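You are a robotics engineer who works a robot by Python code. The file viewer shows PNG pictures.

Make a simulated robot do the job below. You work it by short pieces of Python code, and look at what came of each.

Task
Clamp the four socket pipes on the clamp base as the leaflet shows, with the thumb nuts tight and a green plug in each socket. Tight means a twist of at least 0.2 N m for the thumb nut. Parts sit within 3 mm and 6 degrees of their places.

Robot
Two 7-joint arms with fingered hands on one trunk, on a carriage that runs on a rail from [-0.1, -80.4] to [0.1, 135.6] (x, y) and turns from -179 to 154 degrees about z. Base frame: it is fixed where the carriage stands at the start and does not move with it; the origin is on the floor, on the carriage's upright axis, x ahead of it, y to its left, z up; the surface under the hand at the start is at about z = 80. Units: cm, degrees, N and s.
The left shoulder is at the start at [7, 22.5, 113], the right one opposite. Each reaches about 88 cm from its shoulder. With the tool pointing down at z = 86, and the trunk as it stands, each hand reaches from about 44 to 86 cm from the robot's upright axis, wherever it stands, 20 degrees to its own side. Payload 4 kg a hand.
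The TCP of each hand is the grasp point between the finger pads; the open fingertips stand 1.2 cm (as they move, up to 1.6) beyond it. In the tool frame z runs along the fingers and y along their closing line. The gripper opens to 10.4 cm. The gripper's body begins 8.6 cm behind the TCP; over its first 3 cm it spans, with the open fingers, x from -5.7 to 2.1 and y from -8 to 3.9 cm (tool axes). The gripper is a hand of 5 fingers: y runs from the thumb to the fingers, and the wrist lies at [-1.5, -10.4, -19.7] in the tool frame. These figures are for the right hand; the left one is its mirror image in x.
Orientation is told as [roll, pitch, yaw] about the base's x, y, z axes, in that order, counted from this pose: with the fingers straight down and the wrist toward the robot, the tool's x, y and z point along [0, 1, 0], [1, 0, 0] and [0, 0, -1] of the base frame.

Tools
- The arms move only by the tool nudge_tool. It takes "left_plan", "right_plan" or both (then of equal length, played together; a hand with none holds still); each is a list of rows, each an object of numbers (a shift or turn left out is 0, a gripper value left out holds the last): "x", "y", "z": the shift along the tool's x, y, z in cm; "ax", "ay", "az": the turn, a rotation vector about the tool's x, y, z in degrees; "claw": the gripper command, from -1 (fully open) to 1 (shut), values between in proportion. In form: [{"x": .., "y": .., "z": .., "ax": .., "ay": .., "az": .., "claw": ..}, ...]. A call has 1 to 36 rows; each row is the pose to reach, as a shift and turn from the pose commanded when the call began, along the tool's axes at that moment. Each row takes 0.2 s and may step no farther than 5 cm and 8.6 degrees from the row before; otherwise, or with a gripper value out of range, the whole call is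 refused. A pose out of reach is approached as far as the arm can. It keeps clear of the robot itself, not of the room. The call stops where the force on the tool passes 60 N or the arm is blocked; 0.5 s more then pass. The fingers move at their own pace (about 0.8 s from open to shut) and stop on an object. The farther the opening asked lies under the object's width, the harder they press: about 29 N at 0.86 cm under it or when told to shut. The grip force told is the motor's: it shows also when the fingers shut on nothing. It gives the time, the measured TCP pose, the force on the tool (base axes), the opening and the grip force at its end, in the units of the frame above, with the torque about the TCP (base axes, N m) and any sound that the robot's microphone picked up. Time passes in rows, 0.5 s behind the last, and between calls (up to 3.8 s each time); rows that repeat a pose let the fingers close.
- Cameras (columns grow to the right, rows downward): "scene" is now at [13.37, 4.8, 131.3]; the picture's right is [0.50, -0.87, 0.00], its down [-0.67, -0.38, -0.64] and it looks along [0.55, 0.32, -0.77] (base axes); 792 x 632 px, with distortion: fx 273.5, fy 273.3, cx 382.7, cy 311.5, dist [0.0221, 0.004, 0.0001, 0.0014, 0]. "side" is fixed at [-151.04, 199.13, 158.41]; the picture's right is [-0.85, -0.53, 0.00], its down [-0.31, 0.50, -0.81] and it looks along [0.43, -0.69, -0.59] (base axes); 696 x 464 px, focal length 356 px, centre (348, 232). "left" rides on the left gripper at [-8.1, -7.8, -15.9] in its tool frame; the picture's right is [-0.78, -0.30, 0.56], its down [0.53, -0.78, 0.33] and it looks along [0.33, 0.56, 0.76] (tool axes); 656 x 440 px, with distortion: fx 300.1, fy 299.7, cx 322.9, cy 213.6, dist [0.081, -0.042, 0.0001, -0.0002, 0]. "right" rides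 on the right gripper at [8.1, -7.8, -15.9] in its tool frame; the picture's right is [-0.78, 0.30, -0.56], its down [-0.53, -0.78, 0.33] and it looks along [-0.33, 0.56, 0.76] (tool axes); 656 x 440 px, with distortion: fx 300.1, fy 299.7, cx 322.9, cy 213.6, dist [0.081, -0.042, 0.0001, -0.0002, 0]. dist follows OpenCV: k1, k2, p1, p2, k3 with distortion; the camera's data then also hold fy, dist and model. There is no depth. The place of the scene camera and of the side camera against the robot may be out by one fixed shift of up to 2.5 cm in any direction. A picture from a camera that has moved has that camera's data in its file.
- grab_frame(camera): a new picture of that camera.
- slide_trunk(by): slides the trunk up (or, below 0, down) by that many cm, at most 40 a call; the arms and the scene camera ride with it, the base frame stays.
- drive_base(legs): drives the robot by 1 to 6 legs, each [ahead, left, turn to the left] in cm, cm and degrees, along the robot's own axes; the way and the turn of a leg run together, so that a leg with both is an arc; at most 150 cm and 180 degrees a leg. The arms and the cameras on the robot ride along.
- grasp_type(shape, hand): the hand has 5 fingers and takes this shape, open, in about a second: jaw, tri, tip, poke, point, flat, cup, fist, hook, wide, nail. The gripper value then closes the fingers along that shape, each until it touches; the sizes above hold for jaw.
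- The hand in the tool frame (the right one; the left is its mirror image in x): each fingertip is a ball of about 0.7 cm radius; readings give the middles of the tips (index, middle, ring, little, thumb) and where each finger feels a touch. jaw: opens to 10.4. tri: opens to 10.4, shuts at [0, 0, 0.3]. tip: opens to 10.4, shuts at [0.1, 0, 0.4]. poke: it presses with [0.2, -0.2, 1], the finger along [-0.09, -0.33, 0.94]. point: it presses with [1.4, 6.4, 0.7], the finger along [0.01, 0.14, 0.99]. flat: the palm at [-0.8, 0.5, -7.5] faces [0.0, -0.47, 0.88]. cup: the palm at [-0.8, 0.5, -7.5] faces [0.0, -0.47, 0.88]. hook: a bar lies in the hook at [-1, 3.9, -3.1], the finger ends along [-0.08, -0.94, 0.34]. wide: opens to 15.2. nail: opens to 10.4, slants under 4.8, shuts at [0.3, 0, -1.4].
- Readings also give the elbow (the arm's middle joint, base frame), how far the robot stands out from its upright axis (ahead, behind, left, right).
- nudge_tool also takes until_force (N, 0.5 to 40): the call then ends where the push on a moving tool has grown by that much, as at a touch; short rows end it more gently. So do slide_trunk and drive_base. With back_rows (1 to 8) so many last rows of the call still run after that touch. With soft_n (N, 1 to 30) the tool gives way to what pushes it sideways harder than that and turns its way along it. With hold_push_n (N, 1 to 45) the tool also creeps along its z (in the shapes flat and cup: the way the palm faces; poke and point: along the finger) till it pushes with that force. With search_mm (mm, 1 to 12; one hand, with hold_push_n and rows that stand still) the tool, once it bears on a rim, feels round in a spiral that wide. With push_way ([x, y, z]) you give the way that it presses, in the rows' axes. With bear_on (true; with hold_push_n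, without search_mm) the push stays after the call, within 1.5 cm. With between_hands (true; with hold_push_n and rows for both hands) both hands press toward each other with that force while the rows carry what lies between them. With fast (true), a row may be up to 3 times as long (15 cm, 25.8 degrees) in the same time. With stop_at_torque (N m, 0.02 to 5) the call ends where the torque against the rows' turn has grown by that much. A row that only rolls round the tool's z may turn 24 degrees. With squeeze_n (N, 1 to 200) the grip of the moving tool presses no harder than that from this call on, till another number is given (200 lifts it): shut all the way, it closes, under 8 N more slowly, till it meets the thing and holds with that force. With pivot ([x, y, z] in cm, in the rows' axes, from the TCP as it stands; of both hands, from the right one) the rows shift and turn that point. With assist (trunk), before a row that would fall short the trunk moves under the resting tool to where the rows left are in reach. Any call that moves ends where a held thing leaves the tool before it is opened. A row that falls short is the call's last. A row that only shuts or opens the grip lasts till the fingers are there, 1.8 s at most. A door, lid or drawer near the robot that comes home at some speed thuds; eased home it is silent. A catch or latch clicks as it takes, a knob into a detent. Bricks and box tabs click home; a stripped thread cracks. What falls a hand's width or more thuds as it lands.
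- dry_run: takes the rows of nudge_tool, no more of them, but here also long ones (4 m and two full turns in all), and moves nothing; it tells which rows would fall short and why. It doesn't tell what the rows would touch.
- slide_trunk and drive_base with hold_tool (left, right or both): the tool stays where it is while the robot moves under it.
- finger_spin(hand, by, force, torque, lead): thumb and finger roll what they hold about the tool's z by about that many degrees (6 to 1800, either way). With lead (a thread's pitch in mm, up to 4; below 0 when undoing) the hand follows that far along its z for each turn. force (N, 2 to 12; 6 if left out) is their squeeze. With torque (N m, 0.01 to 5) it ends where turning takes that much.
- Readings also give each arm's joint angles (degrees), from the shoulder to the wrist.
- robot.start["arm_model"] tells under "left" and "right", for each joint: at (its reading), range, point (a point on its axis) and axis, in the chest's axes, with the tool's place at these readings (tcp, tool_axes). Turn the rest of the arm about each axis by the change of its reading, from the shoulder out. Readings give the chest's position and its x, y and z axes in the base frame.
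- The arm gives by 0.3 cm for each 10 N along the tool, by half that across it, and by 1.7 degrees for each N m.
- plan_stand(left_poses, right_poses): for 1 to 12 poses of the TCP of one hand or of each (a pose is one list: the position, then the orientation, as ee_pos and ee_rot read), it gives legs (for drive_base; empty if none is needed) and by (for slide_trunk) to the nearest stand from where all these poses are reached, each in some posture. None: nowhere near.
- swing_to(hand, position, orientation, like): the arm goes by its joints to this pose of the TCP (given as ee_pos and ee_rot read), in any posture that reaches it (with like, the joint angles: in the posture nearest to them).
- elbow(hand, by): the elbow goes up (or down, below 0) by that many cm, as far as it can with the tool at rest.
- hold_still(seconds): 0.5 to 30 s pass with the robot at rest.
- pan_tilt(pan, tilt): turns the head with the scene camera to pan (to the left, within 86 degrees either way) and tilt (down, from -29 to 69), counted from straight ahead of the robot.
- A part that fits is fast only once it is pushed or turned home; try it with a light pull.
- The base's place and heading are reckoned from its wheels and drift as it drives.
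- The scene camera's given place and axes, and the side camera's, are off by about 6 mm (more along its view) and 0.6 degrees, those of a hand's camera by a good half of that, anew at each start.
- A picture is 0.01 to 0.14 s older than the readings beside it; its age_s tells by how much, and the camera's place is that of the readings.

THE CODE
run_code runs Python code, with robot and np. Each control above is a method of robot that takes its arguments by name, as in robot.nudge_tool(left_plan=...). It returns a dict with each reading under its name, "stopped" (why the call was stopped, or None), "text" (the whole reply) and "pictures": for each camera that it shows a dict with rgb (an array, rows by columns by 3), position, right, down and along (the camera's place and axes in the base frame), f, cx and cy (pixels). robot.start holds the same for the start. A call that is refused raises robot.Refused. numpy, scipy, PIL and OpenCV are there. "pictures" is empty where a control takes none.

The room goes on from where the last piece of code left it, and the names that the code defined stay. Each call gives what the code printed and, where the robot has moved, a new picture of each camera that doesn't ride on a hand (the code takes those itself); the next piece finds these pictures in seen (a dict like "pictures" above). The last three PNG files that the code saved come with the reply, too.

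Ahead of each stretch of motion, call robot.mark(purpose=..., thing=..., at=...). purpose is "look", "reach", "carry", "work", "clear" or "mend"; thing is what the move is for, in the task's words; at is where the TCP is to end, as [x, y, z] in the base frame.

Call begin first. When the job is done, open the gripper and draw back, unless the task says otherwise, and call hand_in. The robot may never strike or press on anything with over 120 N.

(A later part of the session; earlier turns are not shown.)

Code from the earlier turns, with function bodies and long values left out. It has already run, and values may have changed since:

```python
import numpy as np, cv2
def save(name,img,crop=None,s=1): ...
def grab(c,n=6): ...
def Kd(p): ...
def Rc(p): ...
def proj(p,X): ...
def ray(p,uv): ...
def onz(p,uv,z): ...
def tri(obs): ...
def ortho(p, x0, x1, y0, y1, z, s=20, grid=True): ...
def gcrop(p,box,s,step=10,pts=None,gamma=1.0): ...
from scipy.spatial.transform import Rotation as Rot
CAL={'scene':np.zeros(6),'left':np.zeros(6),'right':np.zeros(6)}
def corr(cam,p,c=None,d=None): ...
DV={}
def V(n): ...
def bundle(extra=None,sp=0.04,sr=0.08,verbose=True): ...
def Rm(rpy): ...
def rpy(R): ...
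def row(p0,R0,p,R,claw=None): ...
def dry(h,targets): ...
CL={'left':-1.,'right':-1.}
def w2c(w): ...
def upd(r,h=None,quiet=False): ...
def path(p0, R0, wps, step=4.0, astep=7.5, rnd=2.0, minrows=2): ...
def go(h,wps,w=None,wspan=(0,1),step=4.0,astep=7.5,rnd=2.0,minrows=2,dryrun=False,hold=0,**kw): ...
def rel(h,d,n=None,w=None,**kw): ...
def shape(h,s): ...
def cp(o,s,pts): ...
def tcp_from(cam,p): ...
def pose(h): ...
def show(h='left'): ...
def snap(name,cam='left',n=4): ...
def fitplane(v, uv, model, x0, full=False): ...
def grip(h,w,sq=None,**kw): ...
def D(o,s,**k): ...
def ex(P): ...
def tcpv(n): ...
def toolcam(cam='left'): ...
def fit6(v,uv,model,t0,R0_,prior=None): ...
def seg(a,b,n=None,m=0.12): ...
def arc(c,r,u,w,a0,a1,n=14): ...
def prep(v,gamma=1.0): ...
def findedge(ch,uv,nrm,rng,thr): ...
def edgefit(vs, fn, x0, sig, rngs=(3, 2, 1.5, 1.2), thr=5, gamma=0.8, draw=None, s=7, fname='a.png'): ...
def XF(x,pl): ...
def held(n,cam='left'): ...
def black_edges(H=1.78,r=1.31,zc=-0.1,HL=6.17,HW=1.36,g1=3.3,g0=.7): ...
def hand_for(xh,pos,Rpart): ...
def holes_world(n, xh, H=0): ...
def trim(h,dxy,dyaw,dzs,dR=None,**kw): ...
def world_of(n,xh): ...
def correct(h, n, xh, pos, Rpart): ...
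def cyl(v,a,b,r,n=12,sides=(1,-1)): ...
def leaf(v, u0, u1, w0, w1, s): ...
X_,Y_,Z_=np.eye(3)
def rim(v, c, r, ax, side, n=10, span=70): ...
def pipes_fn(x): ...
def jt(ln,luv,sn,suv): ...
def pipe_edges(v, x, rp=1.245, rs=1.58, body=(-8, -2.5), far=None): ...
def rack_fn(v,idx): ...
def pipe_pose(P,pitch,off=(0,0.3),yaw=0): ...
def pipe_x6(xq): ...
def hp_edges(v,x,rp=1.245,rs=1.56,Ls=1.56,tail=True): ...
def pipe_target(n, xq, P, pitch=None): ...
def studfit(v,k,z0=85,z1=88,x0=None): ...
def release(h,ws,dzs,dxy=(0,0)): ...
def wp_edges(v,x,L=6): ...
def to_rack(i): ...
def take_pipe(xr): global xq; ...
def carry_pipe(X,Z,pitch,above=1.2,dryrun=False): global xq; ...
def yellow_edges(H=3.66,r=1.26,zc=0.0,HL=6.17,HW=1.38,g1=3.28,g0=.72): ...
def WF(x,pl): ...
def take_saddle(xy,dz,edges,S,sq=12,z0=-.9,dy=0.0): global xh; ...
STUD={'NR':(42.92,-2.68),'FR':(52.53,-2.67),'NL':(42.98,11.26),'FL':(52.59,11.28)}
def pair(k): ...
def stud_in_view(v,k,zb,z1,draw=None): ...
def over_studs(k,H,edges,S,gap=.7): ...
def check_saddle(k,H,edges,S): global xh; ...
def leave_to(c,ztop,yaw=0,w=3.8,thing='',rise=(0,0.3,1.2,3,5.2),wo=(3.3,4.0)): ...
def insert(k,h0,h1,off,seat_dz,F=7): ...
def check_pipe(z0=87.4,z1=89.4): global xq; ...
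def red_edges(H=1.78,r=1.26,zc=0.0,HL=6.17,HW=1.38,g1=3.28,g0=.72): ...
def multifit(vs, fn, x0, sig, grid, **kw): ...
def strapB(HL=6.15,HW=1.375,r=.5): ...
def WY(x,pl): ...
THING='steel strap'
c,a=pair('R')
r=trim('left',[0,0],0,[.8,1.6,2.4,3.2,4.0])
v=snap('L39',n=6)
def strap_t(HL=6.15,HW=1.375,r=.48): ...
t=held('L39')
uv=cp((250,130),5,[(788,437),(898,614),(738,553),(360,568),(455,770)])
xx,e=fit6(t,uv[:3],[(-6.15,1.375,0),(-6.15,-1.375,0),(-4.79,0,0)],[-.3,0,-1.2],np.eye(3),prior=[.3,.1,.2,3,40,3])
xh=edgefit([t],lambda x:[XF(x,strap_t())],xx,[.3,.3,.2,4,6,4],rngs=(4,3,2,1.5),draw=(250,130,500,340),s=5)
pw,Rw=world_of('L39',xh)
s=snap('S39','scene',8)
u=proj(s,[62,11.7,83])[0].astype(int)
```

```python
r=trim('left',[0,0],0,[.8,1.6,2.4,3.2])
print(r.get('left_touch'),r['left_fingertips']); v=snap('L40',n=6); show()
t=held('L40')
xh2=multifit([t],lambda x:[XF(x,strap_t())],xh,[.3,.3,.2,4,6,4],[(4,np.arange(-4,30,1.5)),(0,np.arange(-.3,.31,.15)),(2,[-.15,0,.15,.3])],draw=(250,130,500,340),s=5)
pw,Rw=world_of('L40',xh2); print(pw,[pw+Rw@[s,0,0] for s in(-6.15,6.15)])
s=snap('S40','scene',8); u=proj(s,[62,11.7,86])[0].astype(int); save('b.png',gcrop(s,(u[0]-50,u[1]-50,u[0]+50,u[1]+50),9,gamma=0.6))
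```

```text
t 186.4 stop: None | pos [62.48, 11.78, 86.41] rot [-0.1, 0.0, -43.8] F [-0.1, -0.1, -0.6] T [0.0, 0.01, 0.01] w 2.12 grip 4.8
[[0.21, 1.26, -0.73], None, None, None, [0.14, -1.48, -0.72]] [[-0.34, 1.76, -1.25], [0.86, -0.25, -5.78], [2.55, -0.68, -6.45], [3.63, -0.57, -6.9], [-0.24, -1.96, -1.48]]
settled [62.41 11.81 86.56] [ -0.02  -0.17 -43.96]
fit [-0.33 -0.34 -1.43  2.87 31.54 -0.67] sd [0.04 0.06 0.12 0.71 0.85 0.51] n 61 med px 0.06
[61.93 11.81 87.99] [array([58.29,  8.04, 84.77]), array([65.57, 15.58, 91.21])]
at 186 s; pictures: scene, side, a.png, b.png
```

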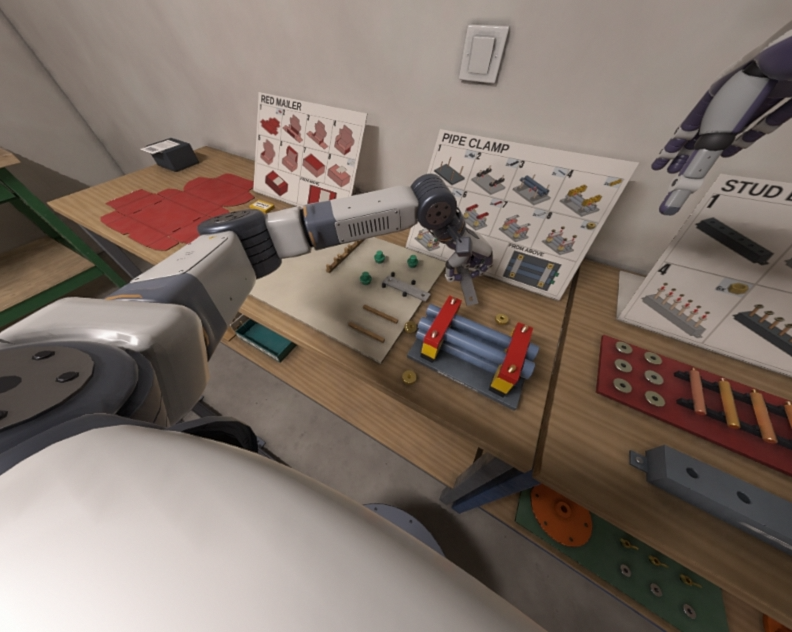

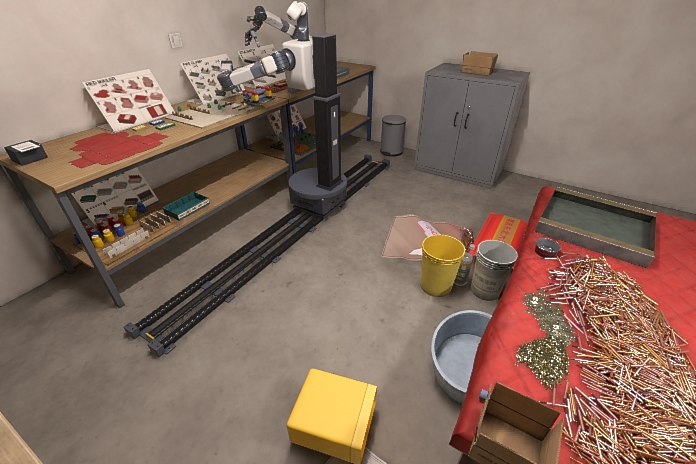

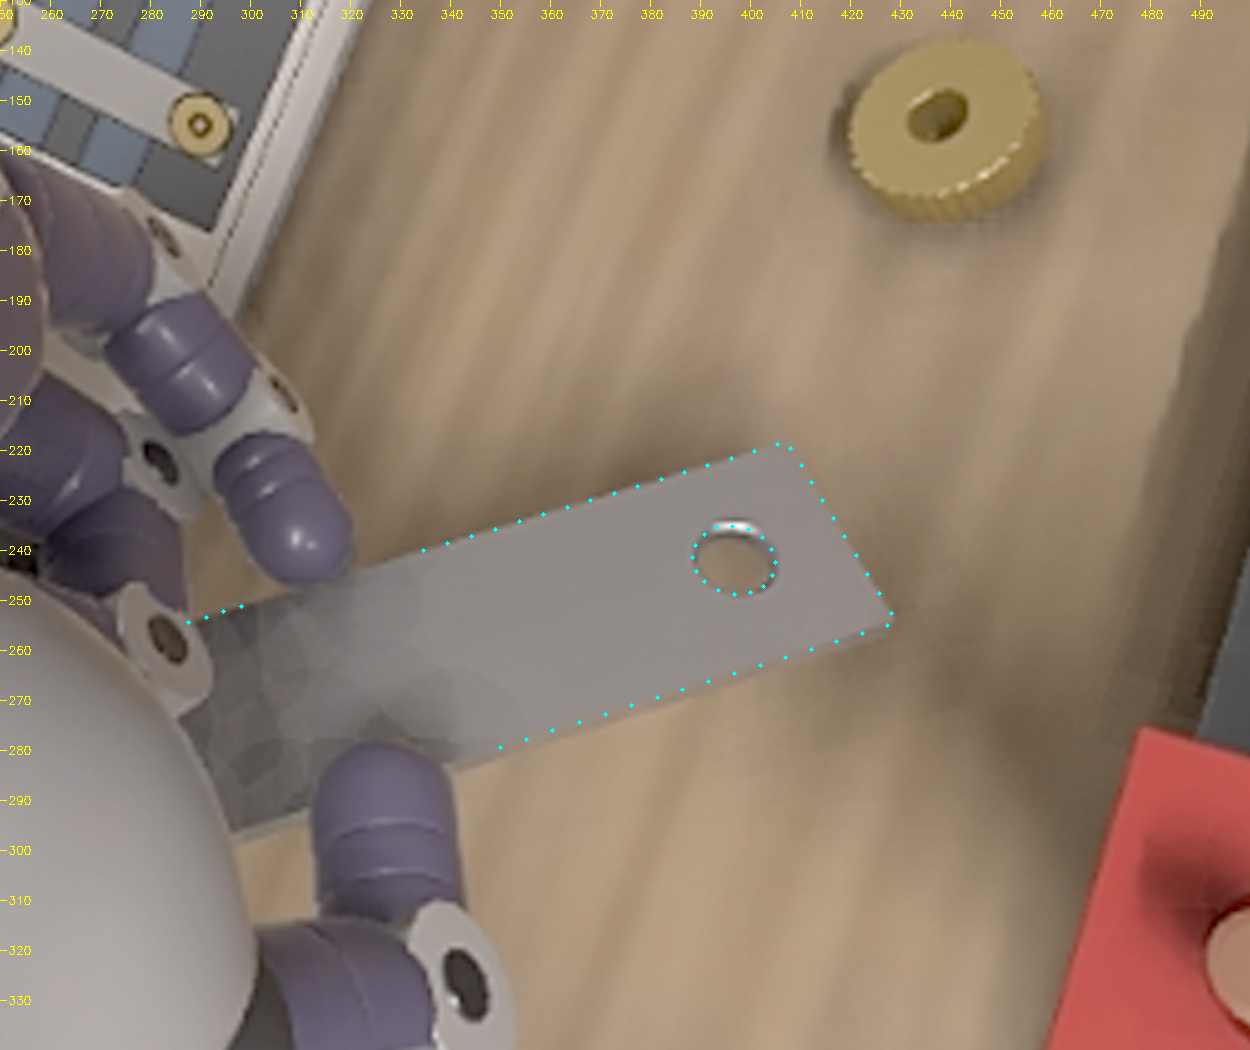

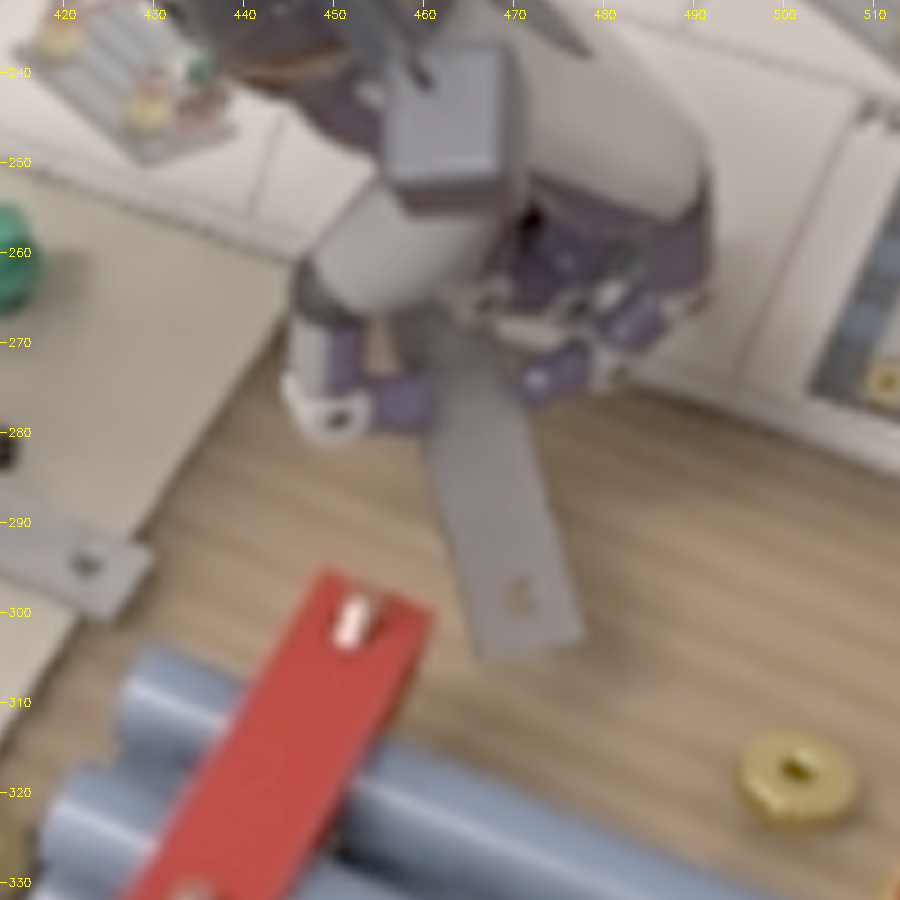

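```python
xh=(xh+xh2)/2
def strap_target(k,xh,tilt,gap):
    c,a=pair(k); Rp=Rm([0,0,-90+a])@Rot.from_euler('y',tilt,degrees=True).as_matrix()
    near=np.r_[STUD['N'+k],89.85+.3+gap]
    return hand_for(xh,near+Rp@[4.79,0,0],Rp)
pt,Rt=strap_target('R',xh,9,1.0); print(pt,rpy(Rt))
p,R=pose('left')
from scipy.spatial.transform import Slerp
def rmix(R0,R1,f): return Slerp([0,1],Rot.from_matrix([R0,R1]))(f).as_matrix()
W=[(p+[0,-.3,4],rmix(R,Rt,.1)),(np.array([60,8.5,95.0]),rmix(R,Rt,.45)),(np.array([pt[0]+2,pt[1]+1.5,94.5]),Rt),(pt+[0,0,1.4],Rt),(pt,Rt)]
pts=go('left',W,step=2.6,astep=5.5,rnd=2,dryrun=True)
for q,Rq,u in pts:
    e=[q+Rq@XF(xh,[np.array([[s,0,0.3]])])[0][0] for s in(-6.15,6.15)]; print(np.round(q,1),np.round(e[0],1),np.round(e[1],1))
```

```text
[47.46 -3.   90.59] [-22.5   -2.03 -90.33]
14 rows every row is in reach
left fingertips at the last pose, as now bent (base frame): [[47.7, -4.8, 91.7], [50.5, -2.6, 95.3], [52.2, -2.3, 95.3], [53.5, -2.3, 95.3], [47.8, -1.0, 91.8]]
[62.4 11.7 87.5] [58.3  8.1 85.3] [65.8 15.6 91.7]
[62.3 11.5 89.3] [58.1  8.  87.2] [65.9 15.2 93.4]
[61.9 10.9 91.2] [57.4  7.7 89.4] [65.9 14.4 95.1]
[61.2 10.  92.7] [56.4  7.2 91.1] [65.7 13.3 96.4]
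[60.4  9.1 94. ] [55.3  6.6 92.6] [65.3 12.  97.4]
[59.2  7.8 94.7] [53.8  5.8 93.6] [64.4 10.3 97.9]
[57.5  6.1 94.9] [51.9  4.5 94. ] [63.   8.3 97.8]
[55.6  4.3 94.8] [49.9  3.2 94.1] [61.4  6.1 97.5]
[53.7  2.5 94.7] [47.9  1.8 94.3] [59.7  3.8 97.2]
[51.8  0.7 94.6] [46.   0.5 94.4] [57.9  1.6 96.8]
[50.  -1.  94.1] [44.1 -0.7 94.2] [56.3 -0.5 96.2]
[48.5 -2.2 92.9] [42.6 -1.9 92.9] [54.8 -1.9 94.8]
[47.7 -2.8 91.4] [41.9 -2.5 91.4] [54.  -2.5 93.3]
[47.5 -3.  90.6] [41.6 -2.7 90.6] [53.8 -2.7 92.6]
at 186 s; pictures: scene, side
```

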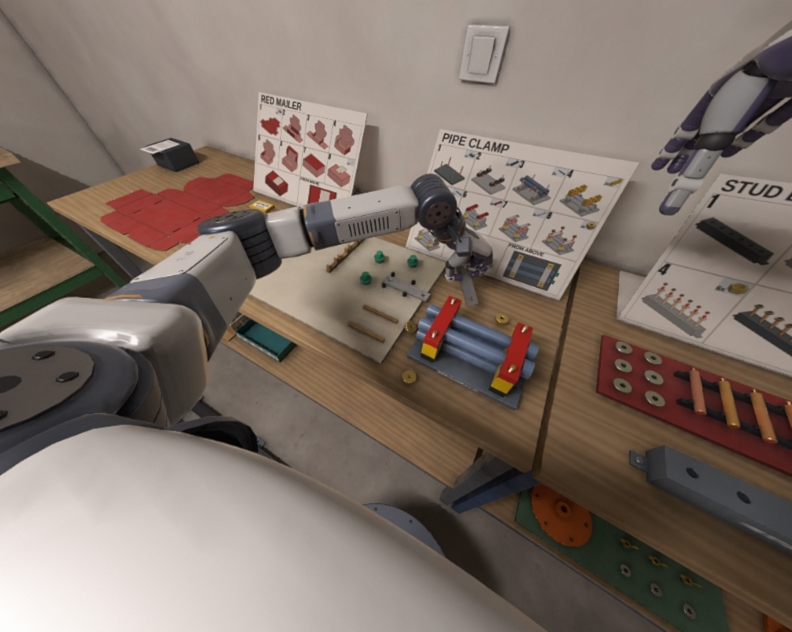

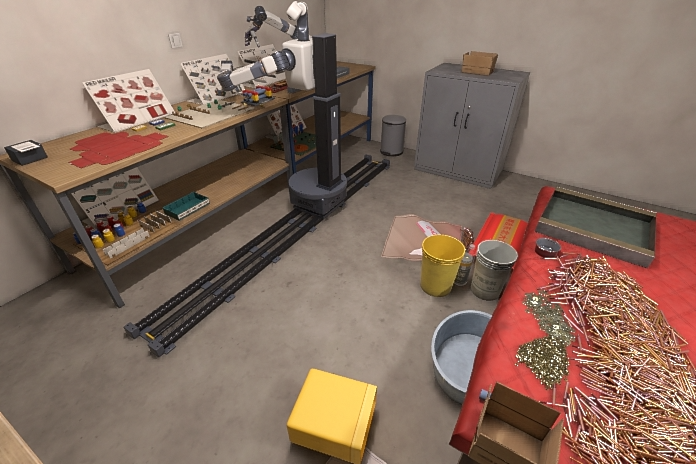

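```python
robot.mark(purpose='carry',thing=THING,at=[47.5,-3.0,88.2])
W=[(p+[0,-.3,4.3],rmix(R,Rt,.1)),(np.array([60,8.5,95.3]),rmix(R,Rt,.45)),(np.array([pt[0]+2,pt[1]+1.5,95.0]),Rt),(pt+[0,0,1.6],Rt)]
r=go('left',W,step=2.4,astep=5.0,rnd=2,hold=1)
print(r.get('left_touch'))
v=snap('L41',n=6); show(); t=held('L41')
xh3=multifit([t],lambda x:[XF(x,strap_t())],xh,[.3,.3,.2,4,6,4],[(4,np.arange(-12,30,1.5)),(0,np.arange(-.3,.31,.15))],draw=(250,130,500,340),s=5)
print(holes_world('L41',xh3,.3))
s=snap('S41','scene',8); u=proj(s,[47.7,-2.7,91])[0].astype(int); save('b.png',gcrop(s,(u[0]-50,u[1]-50,u[0]+50,u[1]+50),9,gamma=0.6))
```

```text
t 189.8 stop: None | pos [47.44, -3.06, 91.92] rot [-22.5, -2.0, -90.0] F [-0.2, 0.3, -1.5] T [-0.03, -0.01, 0.0] w 2.13 grip 5.0
[[0.13, 1.29, -0.82], None, None, None, [0.18, -1.5, -0.69]]
settled [47.54 -3.01 92.02] [-22.37  -2.23 -90.04]
fit [-0.28 -0.29 -1.27  0.47 30.99  0.13] sd [0.03 0.04 0.09 0.67 0.59 0.31] n 62 med px 0.07
[[43.08 -2.68 92.27]
 [52.55 -2.67 93.71]]
at 190 s; pictures: scene, side, a.png, b.png
```

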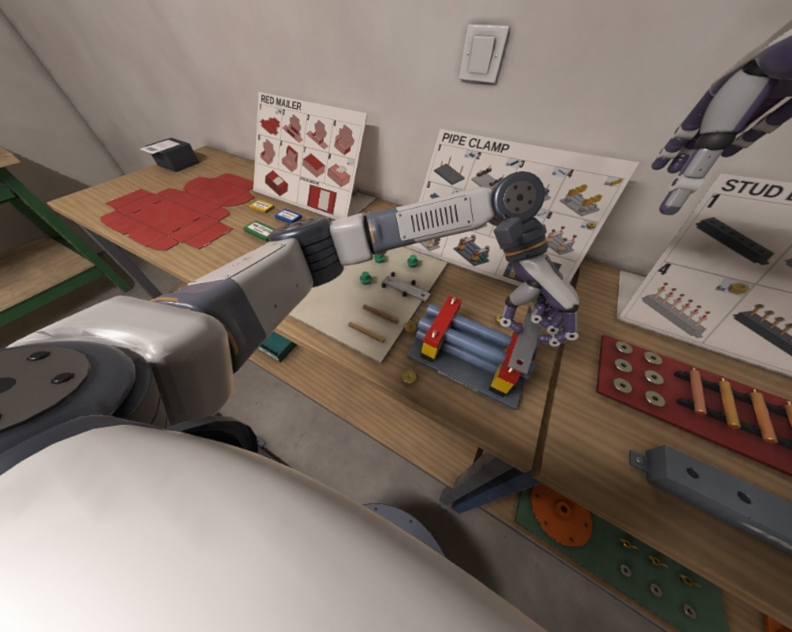

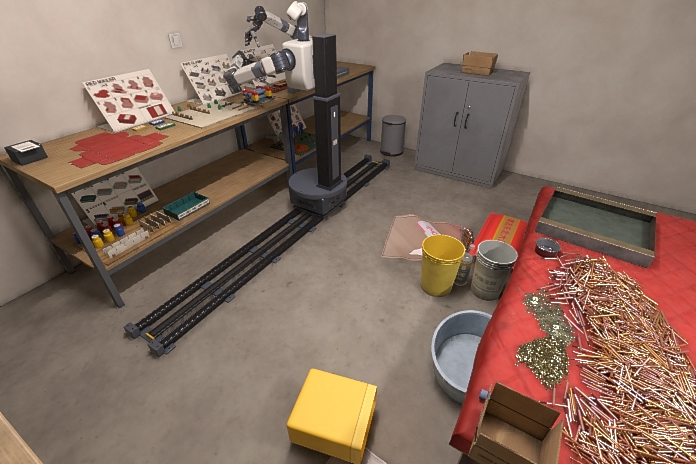

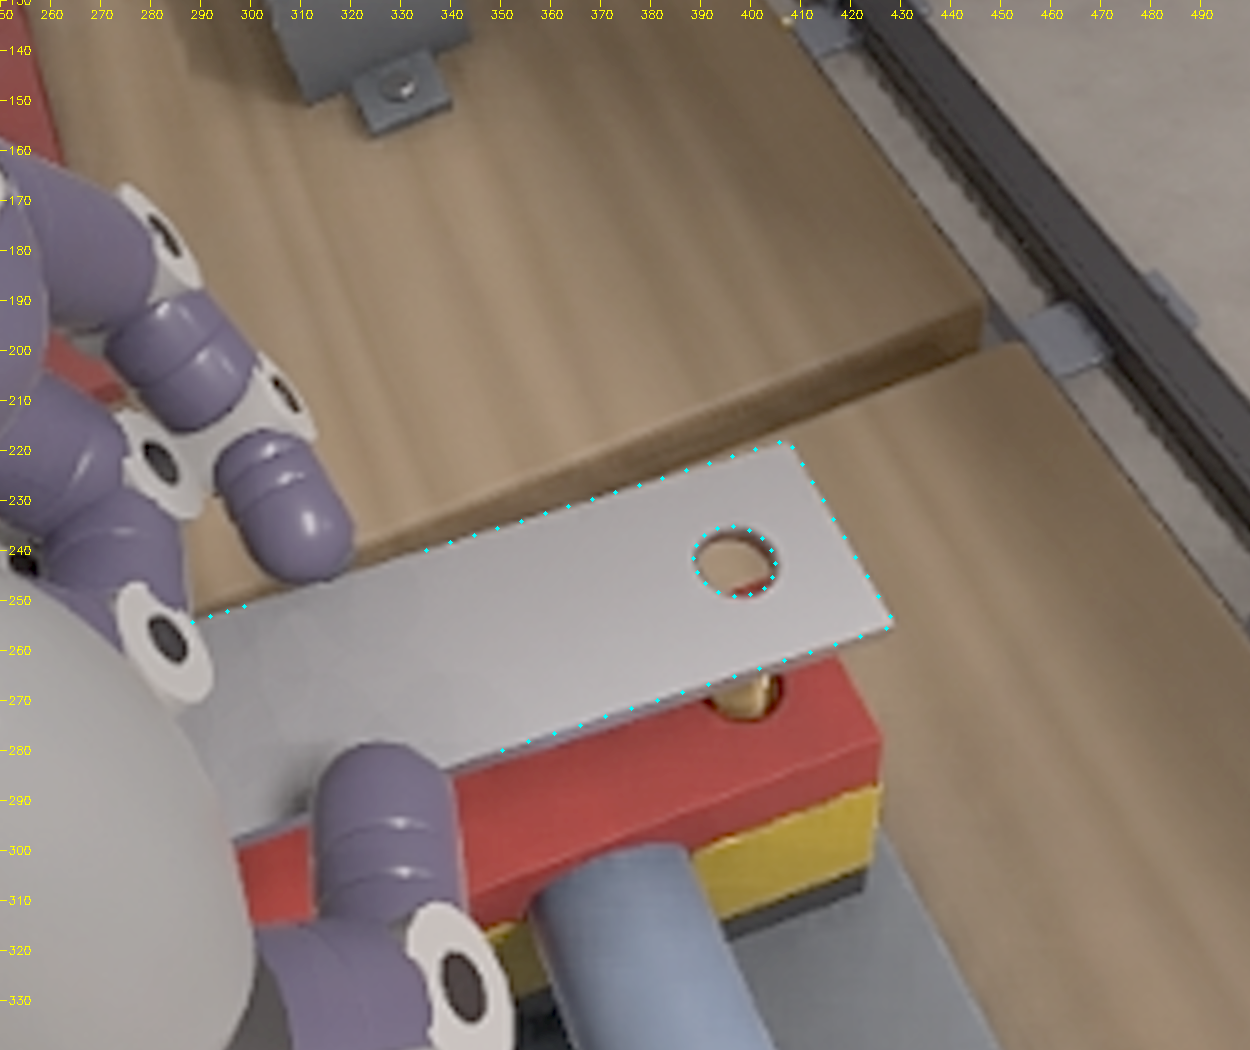

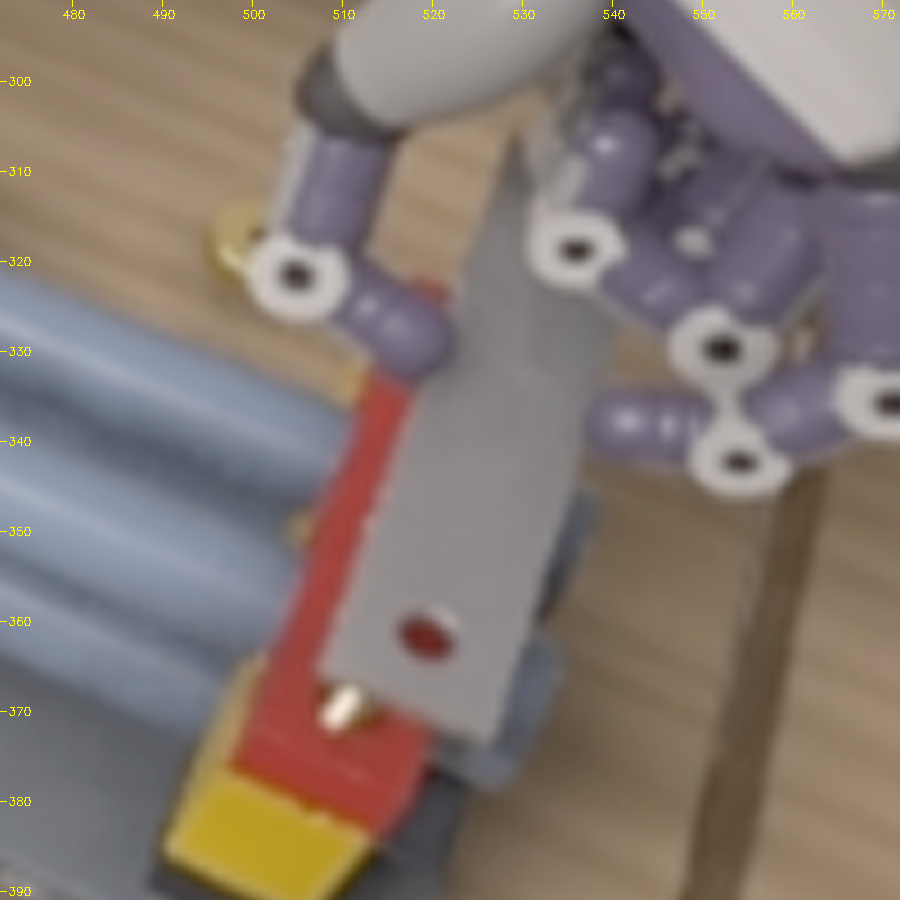

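```python
xh=xh3
v=V('L41'); s=V('S41')
h0=holes_world('L41',xh,0); print(h0)
N=np.r_[STUD['NR'],89.85]
pl=cyl(v,N-[0,0,1],N,.4,5)+[arc(N-[0,0,1.03],.6,X_,Y_,0,340,18),arc(N,.3,X_,Y_,0,340,10)]
im=gcrop(v,(375,225,440,300),14,gamma=.7)
for u,w in proj(v,np.vstack(pl)): cv2.circle(im,(int(round((u-375)*14)),int(round((w-225)*14))),2,(0,255,255),-1)
save('a.png',im)
pw,Rw=world_of('L41',xh)
pl=[q@Rw.T+pw for q in strap_t()]+cyl(s,N-[0,0,1],N,.4,5)+[arc(N,.3,X_,Y_,0,340,10)]
im=gcrop(s,(490,335,545,390),18,gamma=.7)
for u,w in proj(s,np.vstack(pl)): cv2.circle(im,(int(round((u-490)*18)),int(round((w-335)*18))),2,(0,255,255),-1)
save('b.png',im)
```

```text
[[43.03 -2.67 92.57]
 [52.5  -2.66 94.01]]
at 190 s; pictures: a.png, b.png
```

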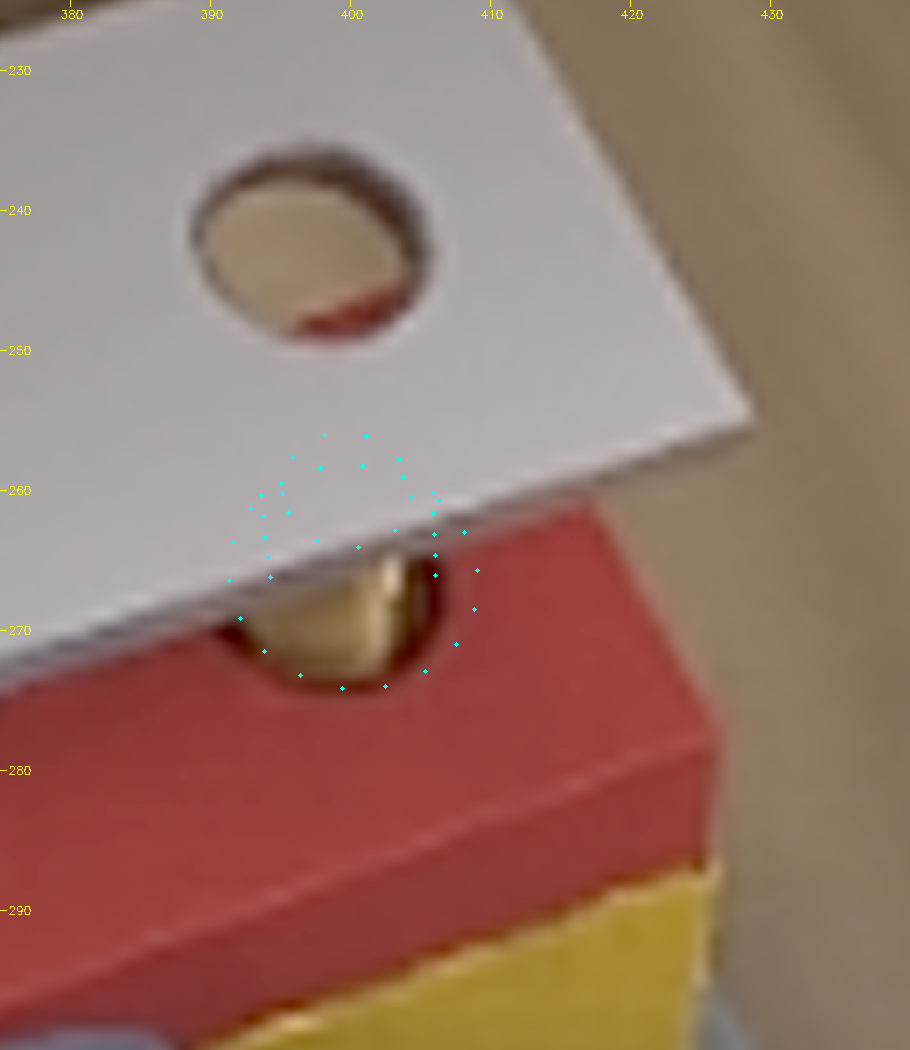

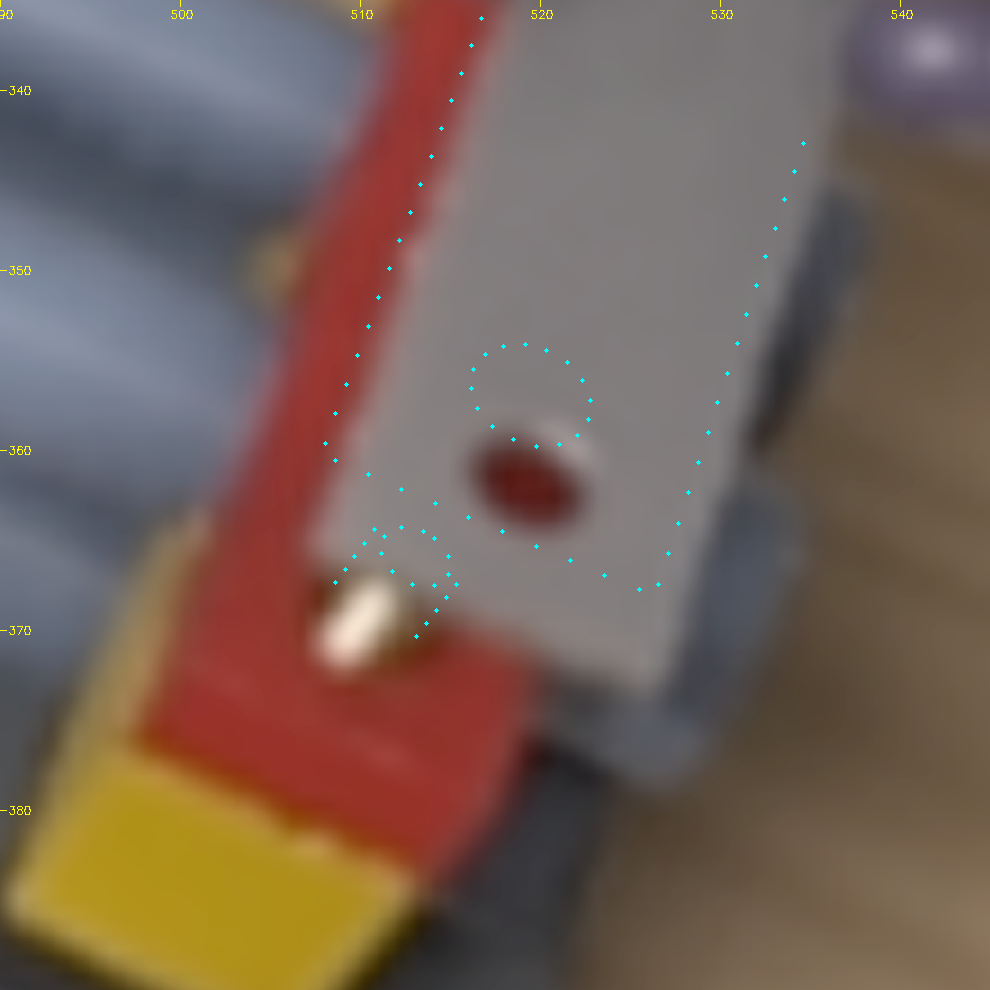

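```python
HL,HW,H=6.17,1.38,1.77
def red_left(): return [seg((-HL,-HW,0),(-1.8,-HW,0),16),seg((-HL,-HW,H),(-3.4,-HW,H),12),seg((-HL,-HW,0),(-HL,1.0,0),10),seg((-HL,-HW,0),(-HL,-HW,H),8)]
def red_scene(): return [seg((-HL,-HW,H),(-HL,HW,H),12),seg((-HL,HW,0),(-HL,HW,H),8),seg((-HL,-HW,H),(-3.6,-HW,H),10),seg((-3,-HW,H-1.26),(-1.2,-HW,H-1.26),2)][:3]
c,a=pair('R')
xl=edgefit([v],lambda x:[WF(x,red_left())],[c[0],c[1],88.82,a],[.3,.3,.08,.3],rngs=(3,2,1.5),draw=(340,225,445,320),s=9)
xs=edgefit([s],lambda x:[WF(x,red_scene())],[c[0],c[1],88.82,a],[.3,.3,.02,.1],rngs=(3,2,1.5),draw=(485,345,535,395),s=16,fname='b.png')
print(c,a, CAL, DV.get('L41'))
```

```text
fit [47.86 -2.66 88.78  0.11] sd [0.02 0.04 0.11 0.21] n 42 med px 0.16
fit [47.72 -2.74 88.82  0.07] sd [0.02 0.02 0.02 0.1 ] n 30 med px 0.08
[47.73 -2.67] 0.05962097693330217 {'scene': array([-0.45, -0.15, -1.34, -0.03,  0.33,  0.39]), 'left': array([-0.02,  0.13,  0.17,  0.05,  0.06,  0.01]), 'right': array([ 0.31, -0.09,  0.17,  0.21, -0.  ,  0.28])} None
at 190 s; pictures: a.png, b.png
```

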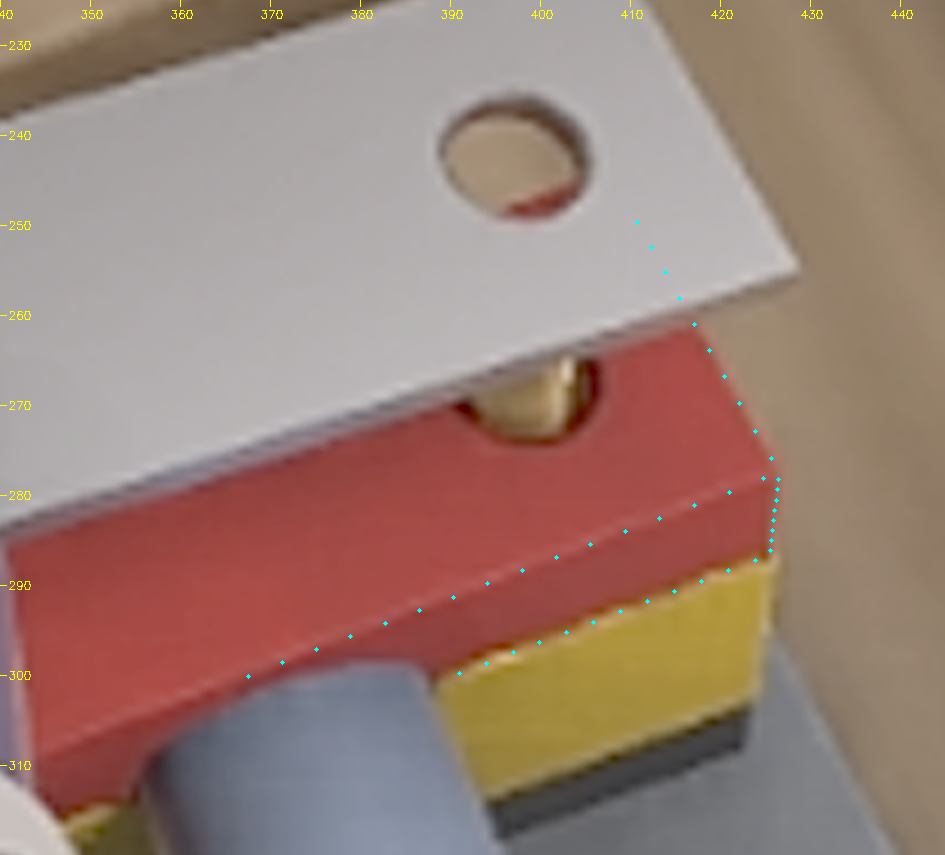

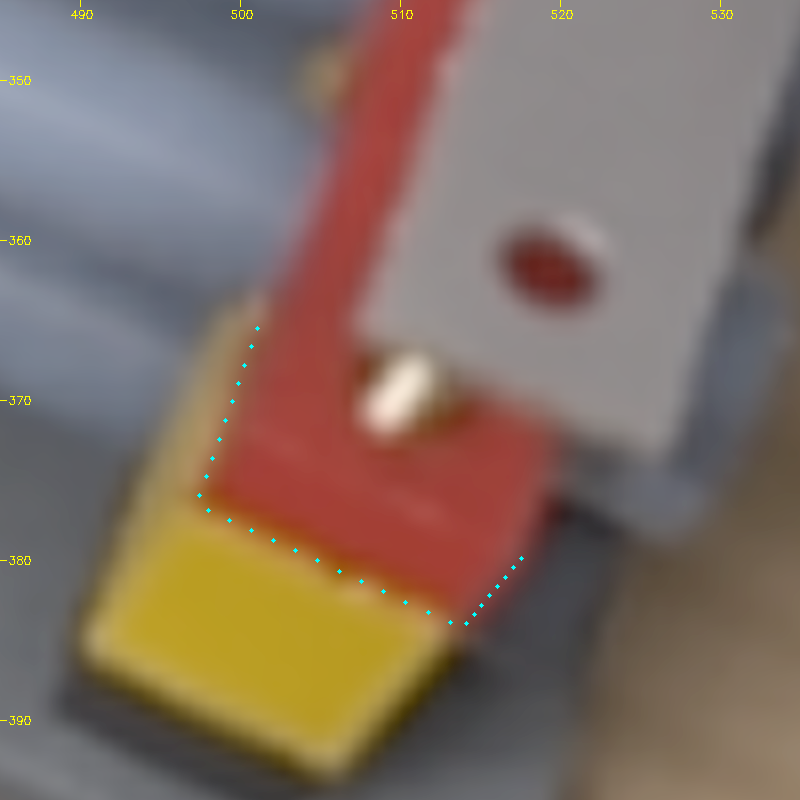

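```python
off=xl[:3]-xs[:3]
def strap_s(HL=6.17,HW=1.38,r=.48,T=.3):
    return [seg((-HL,-HW,T),(-HL,HW,T),14),seg((-HL,HW,0),(-1.2,HW,0),16),seg((-HL,-HW,T),(-1.2,-HW,T),16),arc((-4.79,0,0),r,(1,0,0),(0,1,0),120,240,6),arc((-4.79,0,T),r,(1,0,0),(0,1,0),-60,60,6)]
pw,Rw=world_of('L41',xh)
def place(x,pl,o=0):
    Rr=Rw@Rot.from_rotvec(np.radians(x[3:6])).as_matrix(); return [q@Rr.T+x[:3]+o for q in pl]
def fn(x): return [place(x,strap_t(6.17,x[6],x[7])),place(x,strap_s(6.17,x[6],x[7]),-off)]
cam=np.array(v['position']); p0=cam+(pw-cam)*1.03
x=edgefit([v,s],fn,[*p0,0,0,0,1.42,.49],[.4,.4,.6,3,4,2,.1,.05],rngs=(2.5,2,1.5,1.2),draw=True,s=7)
print(place(x,[np.array([[-4.79,0,0],[4.79,0,0],[-4.79,0,.3],[4.79,0,.3]])]))
```

```text
fit [47.53 -2.83 92.91 -2.39  3.45 -1.37  1.39  0.47] sd [0.02 0.03 0.06 0.93 0.66 0.32 0.01 0.01] n 117 med px 0.17
[array([[42.84, -2.96, 91.91],
       [52.21, -2.7 , 93.9 ],
       [42.9 , -2.98, 91.62],
       [52.27, -2.72, 93.61]])]
at 190 s; pictures: a.png
```

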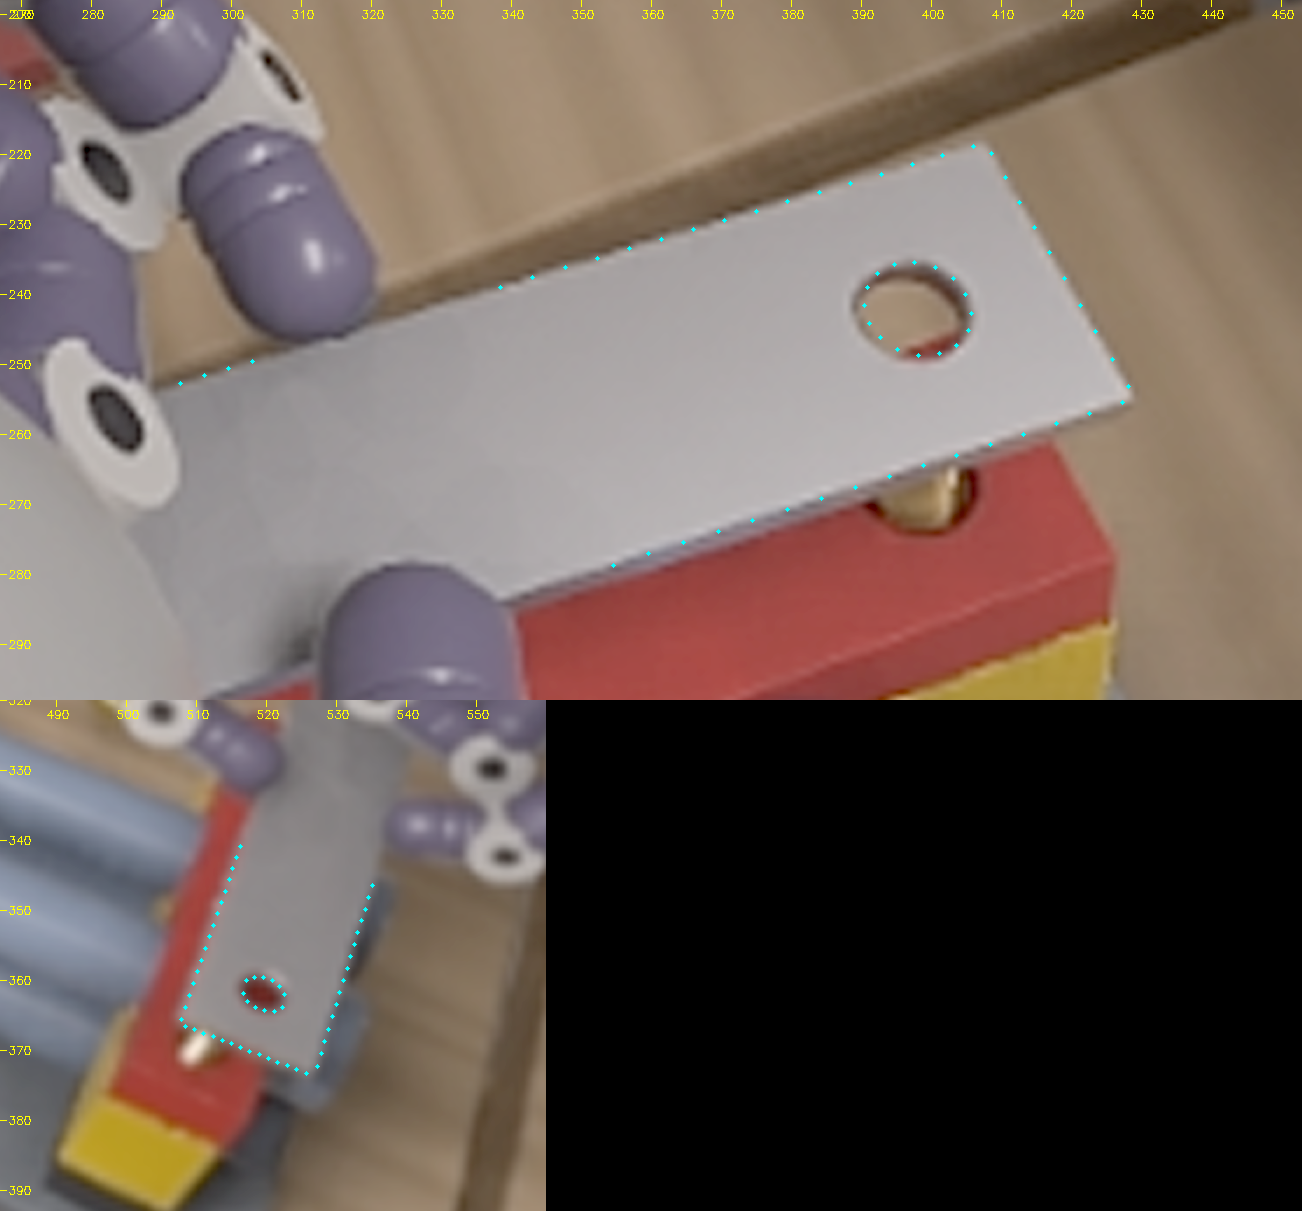

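```python
def strap_t(HL=6.2,HW=1.4,r=.5,T=.3):
    return [seg((-HL,-HW,0),(-HL,HW,0),12),seg((-HL,HW,0),(-0.7,HW,0),18),seg((-HL,-HW,0),(-1.0,-HW,0),16),arc((-4.8,0,0),r,(1,0,0),(0,1,0),0,340,24),seg((.9,HW,0),(1.8,HW,0),5),seg((-2.6,-HW,T),(-1.0,-HW,T),8),seg((1.0,-HW,T),(1.7,-HW,T),5)]
def strap_s(HL=6.2,HW=1.4,r=.5,T=.3):
    return [seg((-HL,-HW,T),(-HL,HW,T),14),seg((-HL,HW,0),(-0.6,HW,0),16),seg((-HL,-HW,T),(-.6,-HW,T),16),arc((-4.8,0,0),r,(1,0,0),(0,1,0),120,240,6),arc((-4.8,0,T),r,(1,0,0),(0,1,0),-60,60,6),seg((2,-HW,T),(5.5,-HW,T),10),seg((.8,HW,0),(2.0,HW,0),5)]
def fn(x): return [place(x,strap_t(*x[6:10])),place(x,strap_s(*x[6:10]),-off)]
x=edgefit([v,s],fn,[*x[:3],0,2,-.5,6.25,1.42,.5,.3],[.4,.4,.6,3,4,2,.1,.1,.05,.05],rngs=(2.,1.5,1.2,1.2),draw=True,s=7)
print(place(x,[np.array([[-4.8,0,0],[4.8,0,0],[-4.8,0,.3],[4.8,0,.3]])]))
x1=edgefit([v],lambda x:fn(x)[:1],x,[.4,.4,.6,3,4,2,.1,.001,.05,.05],rngs=(1.5,1.2))
print(place(x1,[np.array([[-4.8,0,0],[4.8,0,0],[-4.8,0,.3],[4.8,0,.3]])]))
```

```text
fit [47.61 -2.86 92.88 -2.11  2.6  -0.97  6.22  1.39  0.51  0.4 ] sd [0.01 0.02 0.04 0.81 0.41 0.17 0.01 0.01 0.01 0.03] n 157 med px 0.13
[array([[42.9 , -2.95, 91.95],
       [52.32, -2.76, 93.81],
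       [42.96, -2.97, 91.65],
       [52.37, -2.78, 93.51]])]
fit [47.66 -2.82 92.94 -1.8   1.52 -0.67  6.2   1.39  0.51  0.37] sd [0.04 0.05 0.12 1.02 0.87 0.4  0.02 0.   0.01 0.03] n 88 med px 0.08
[array([[42.93, -2.89, 92.1 ],
       [52.38, -2.76, 93.78],
       [42.99, -2.91, 91.8 ],
       [52.44, -2.78, 93.49]])]
at 190 s; pictures: a.png
```

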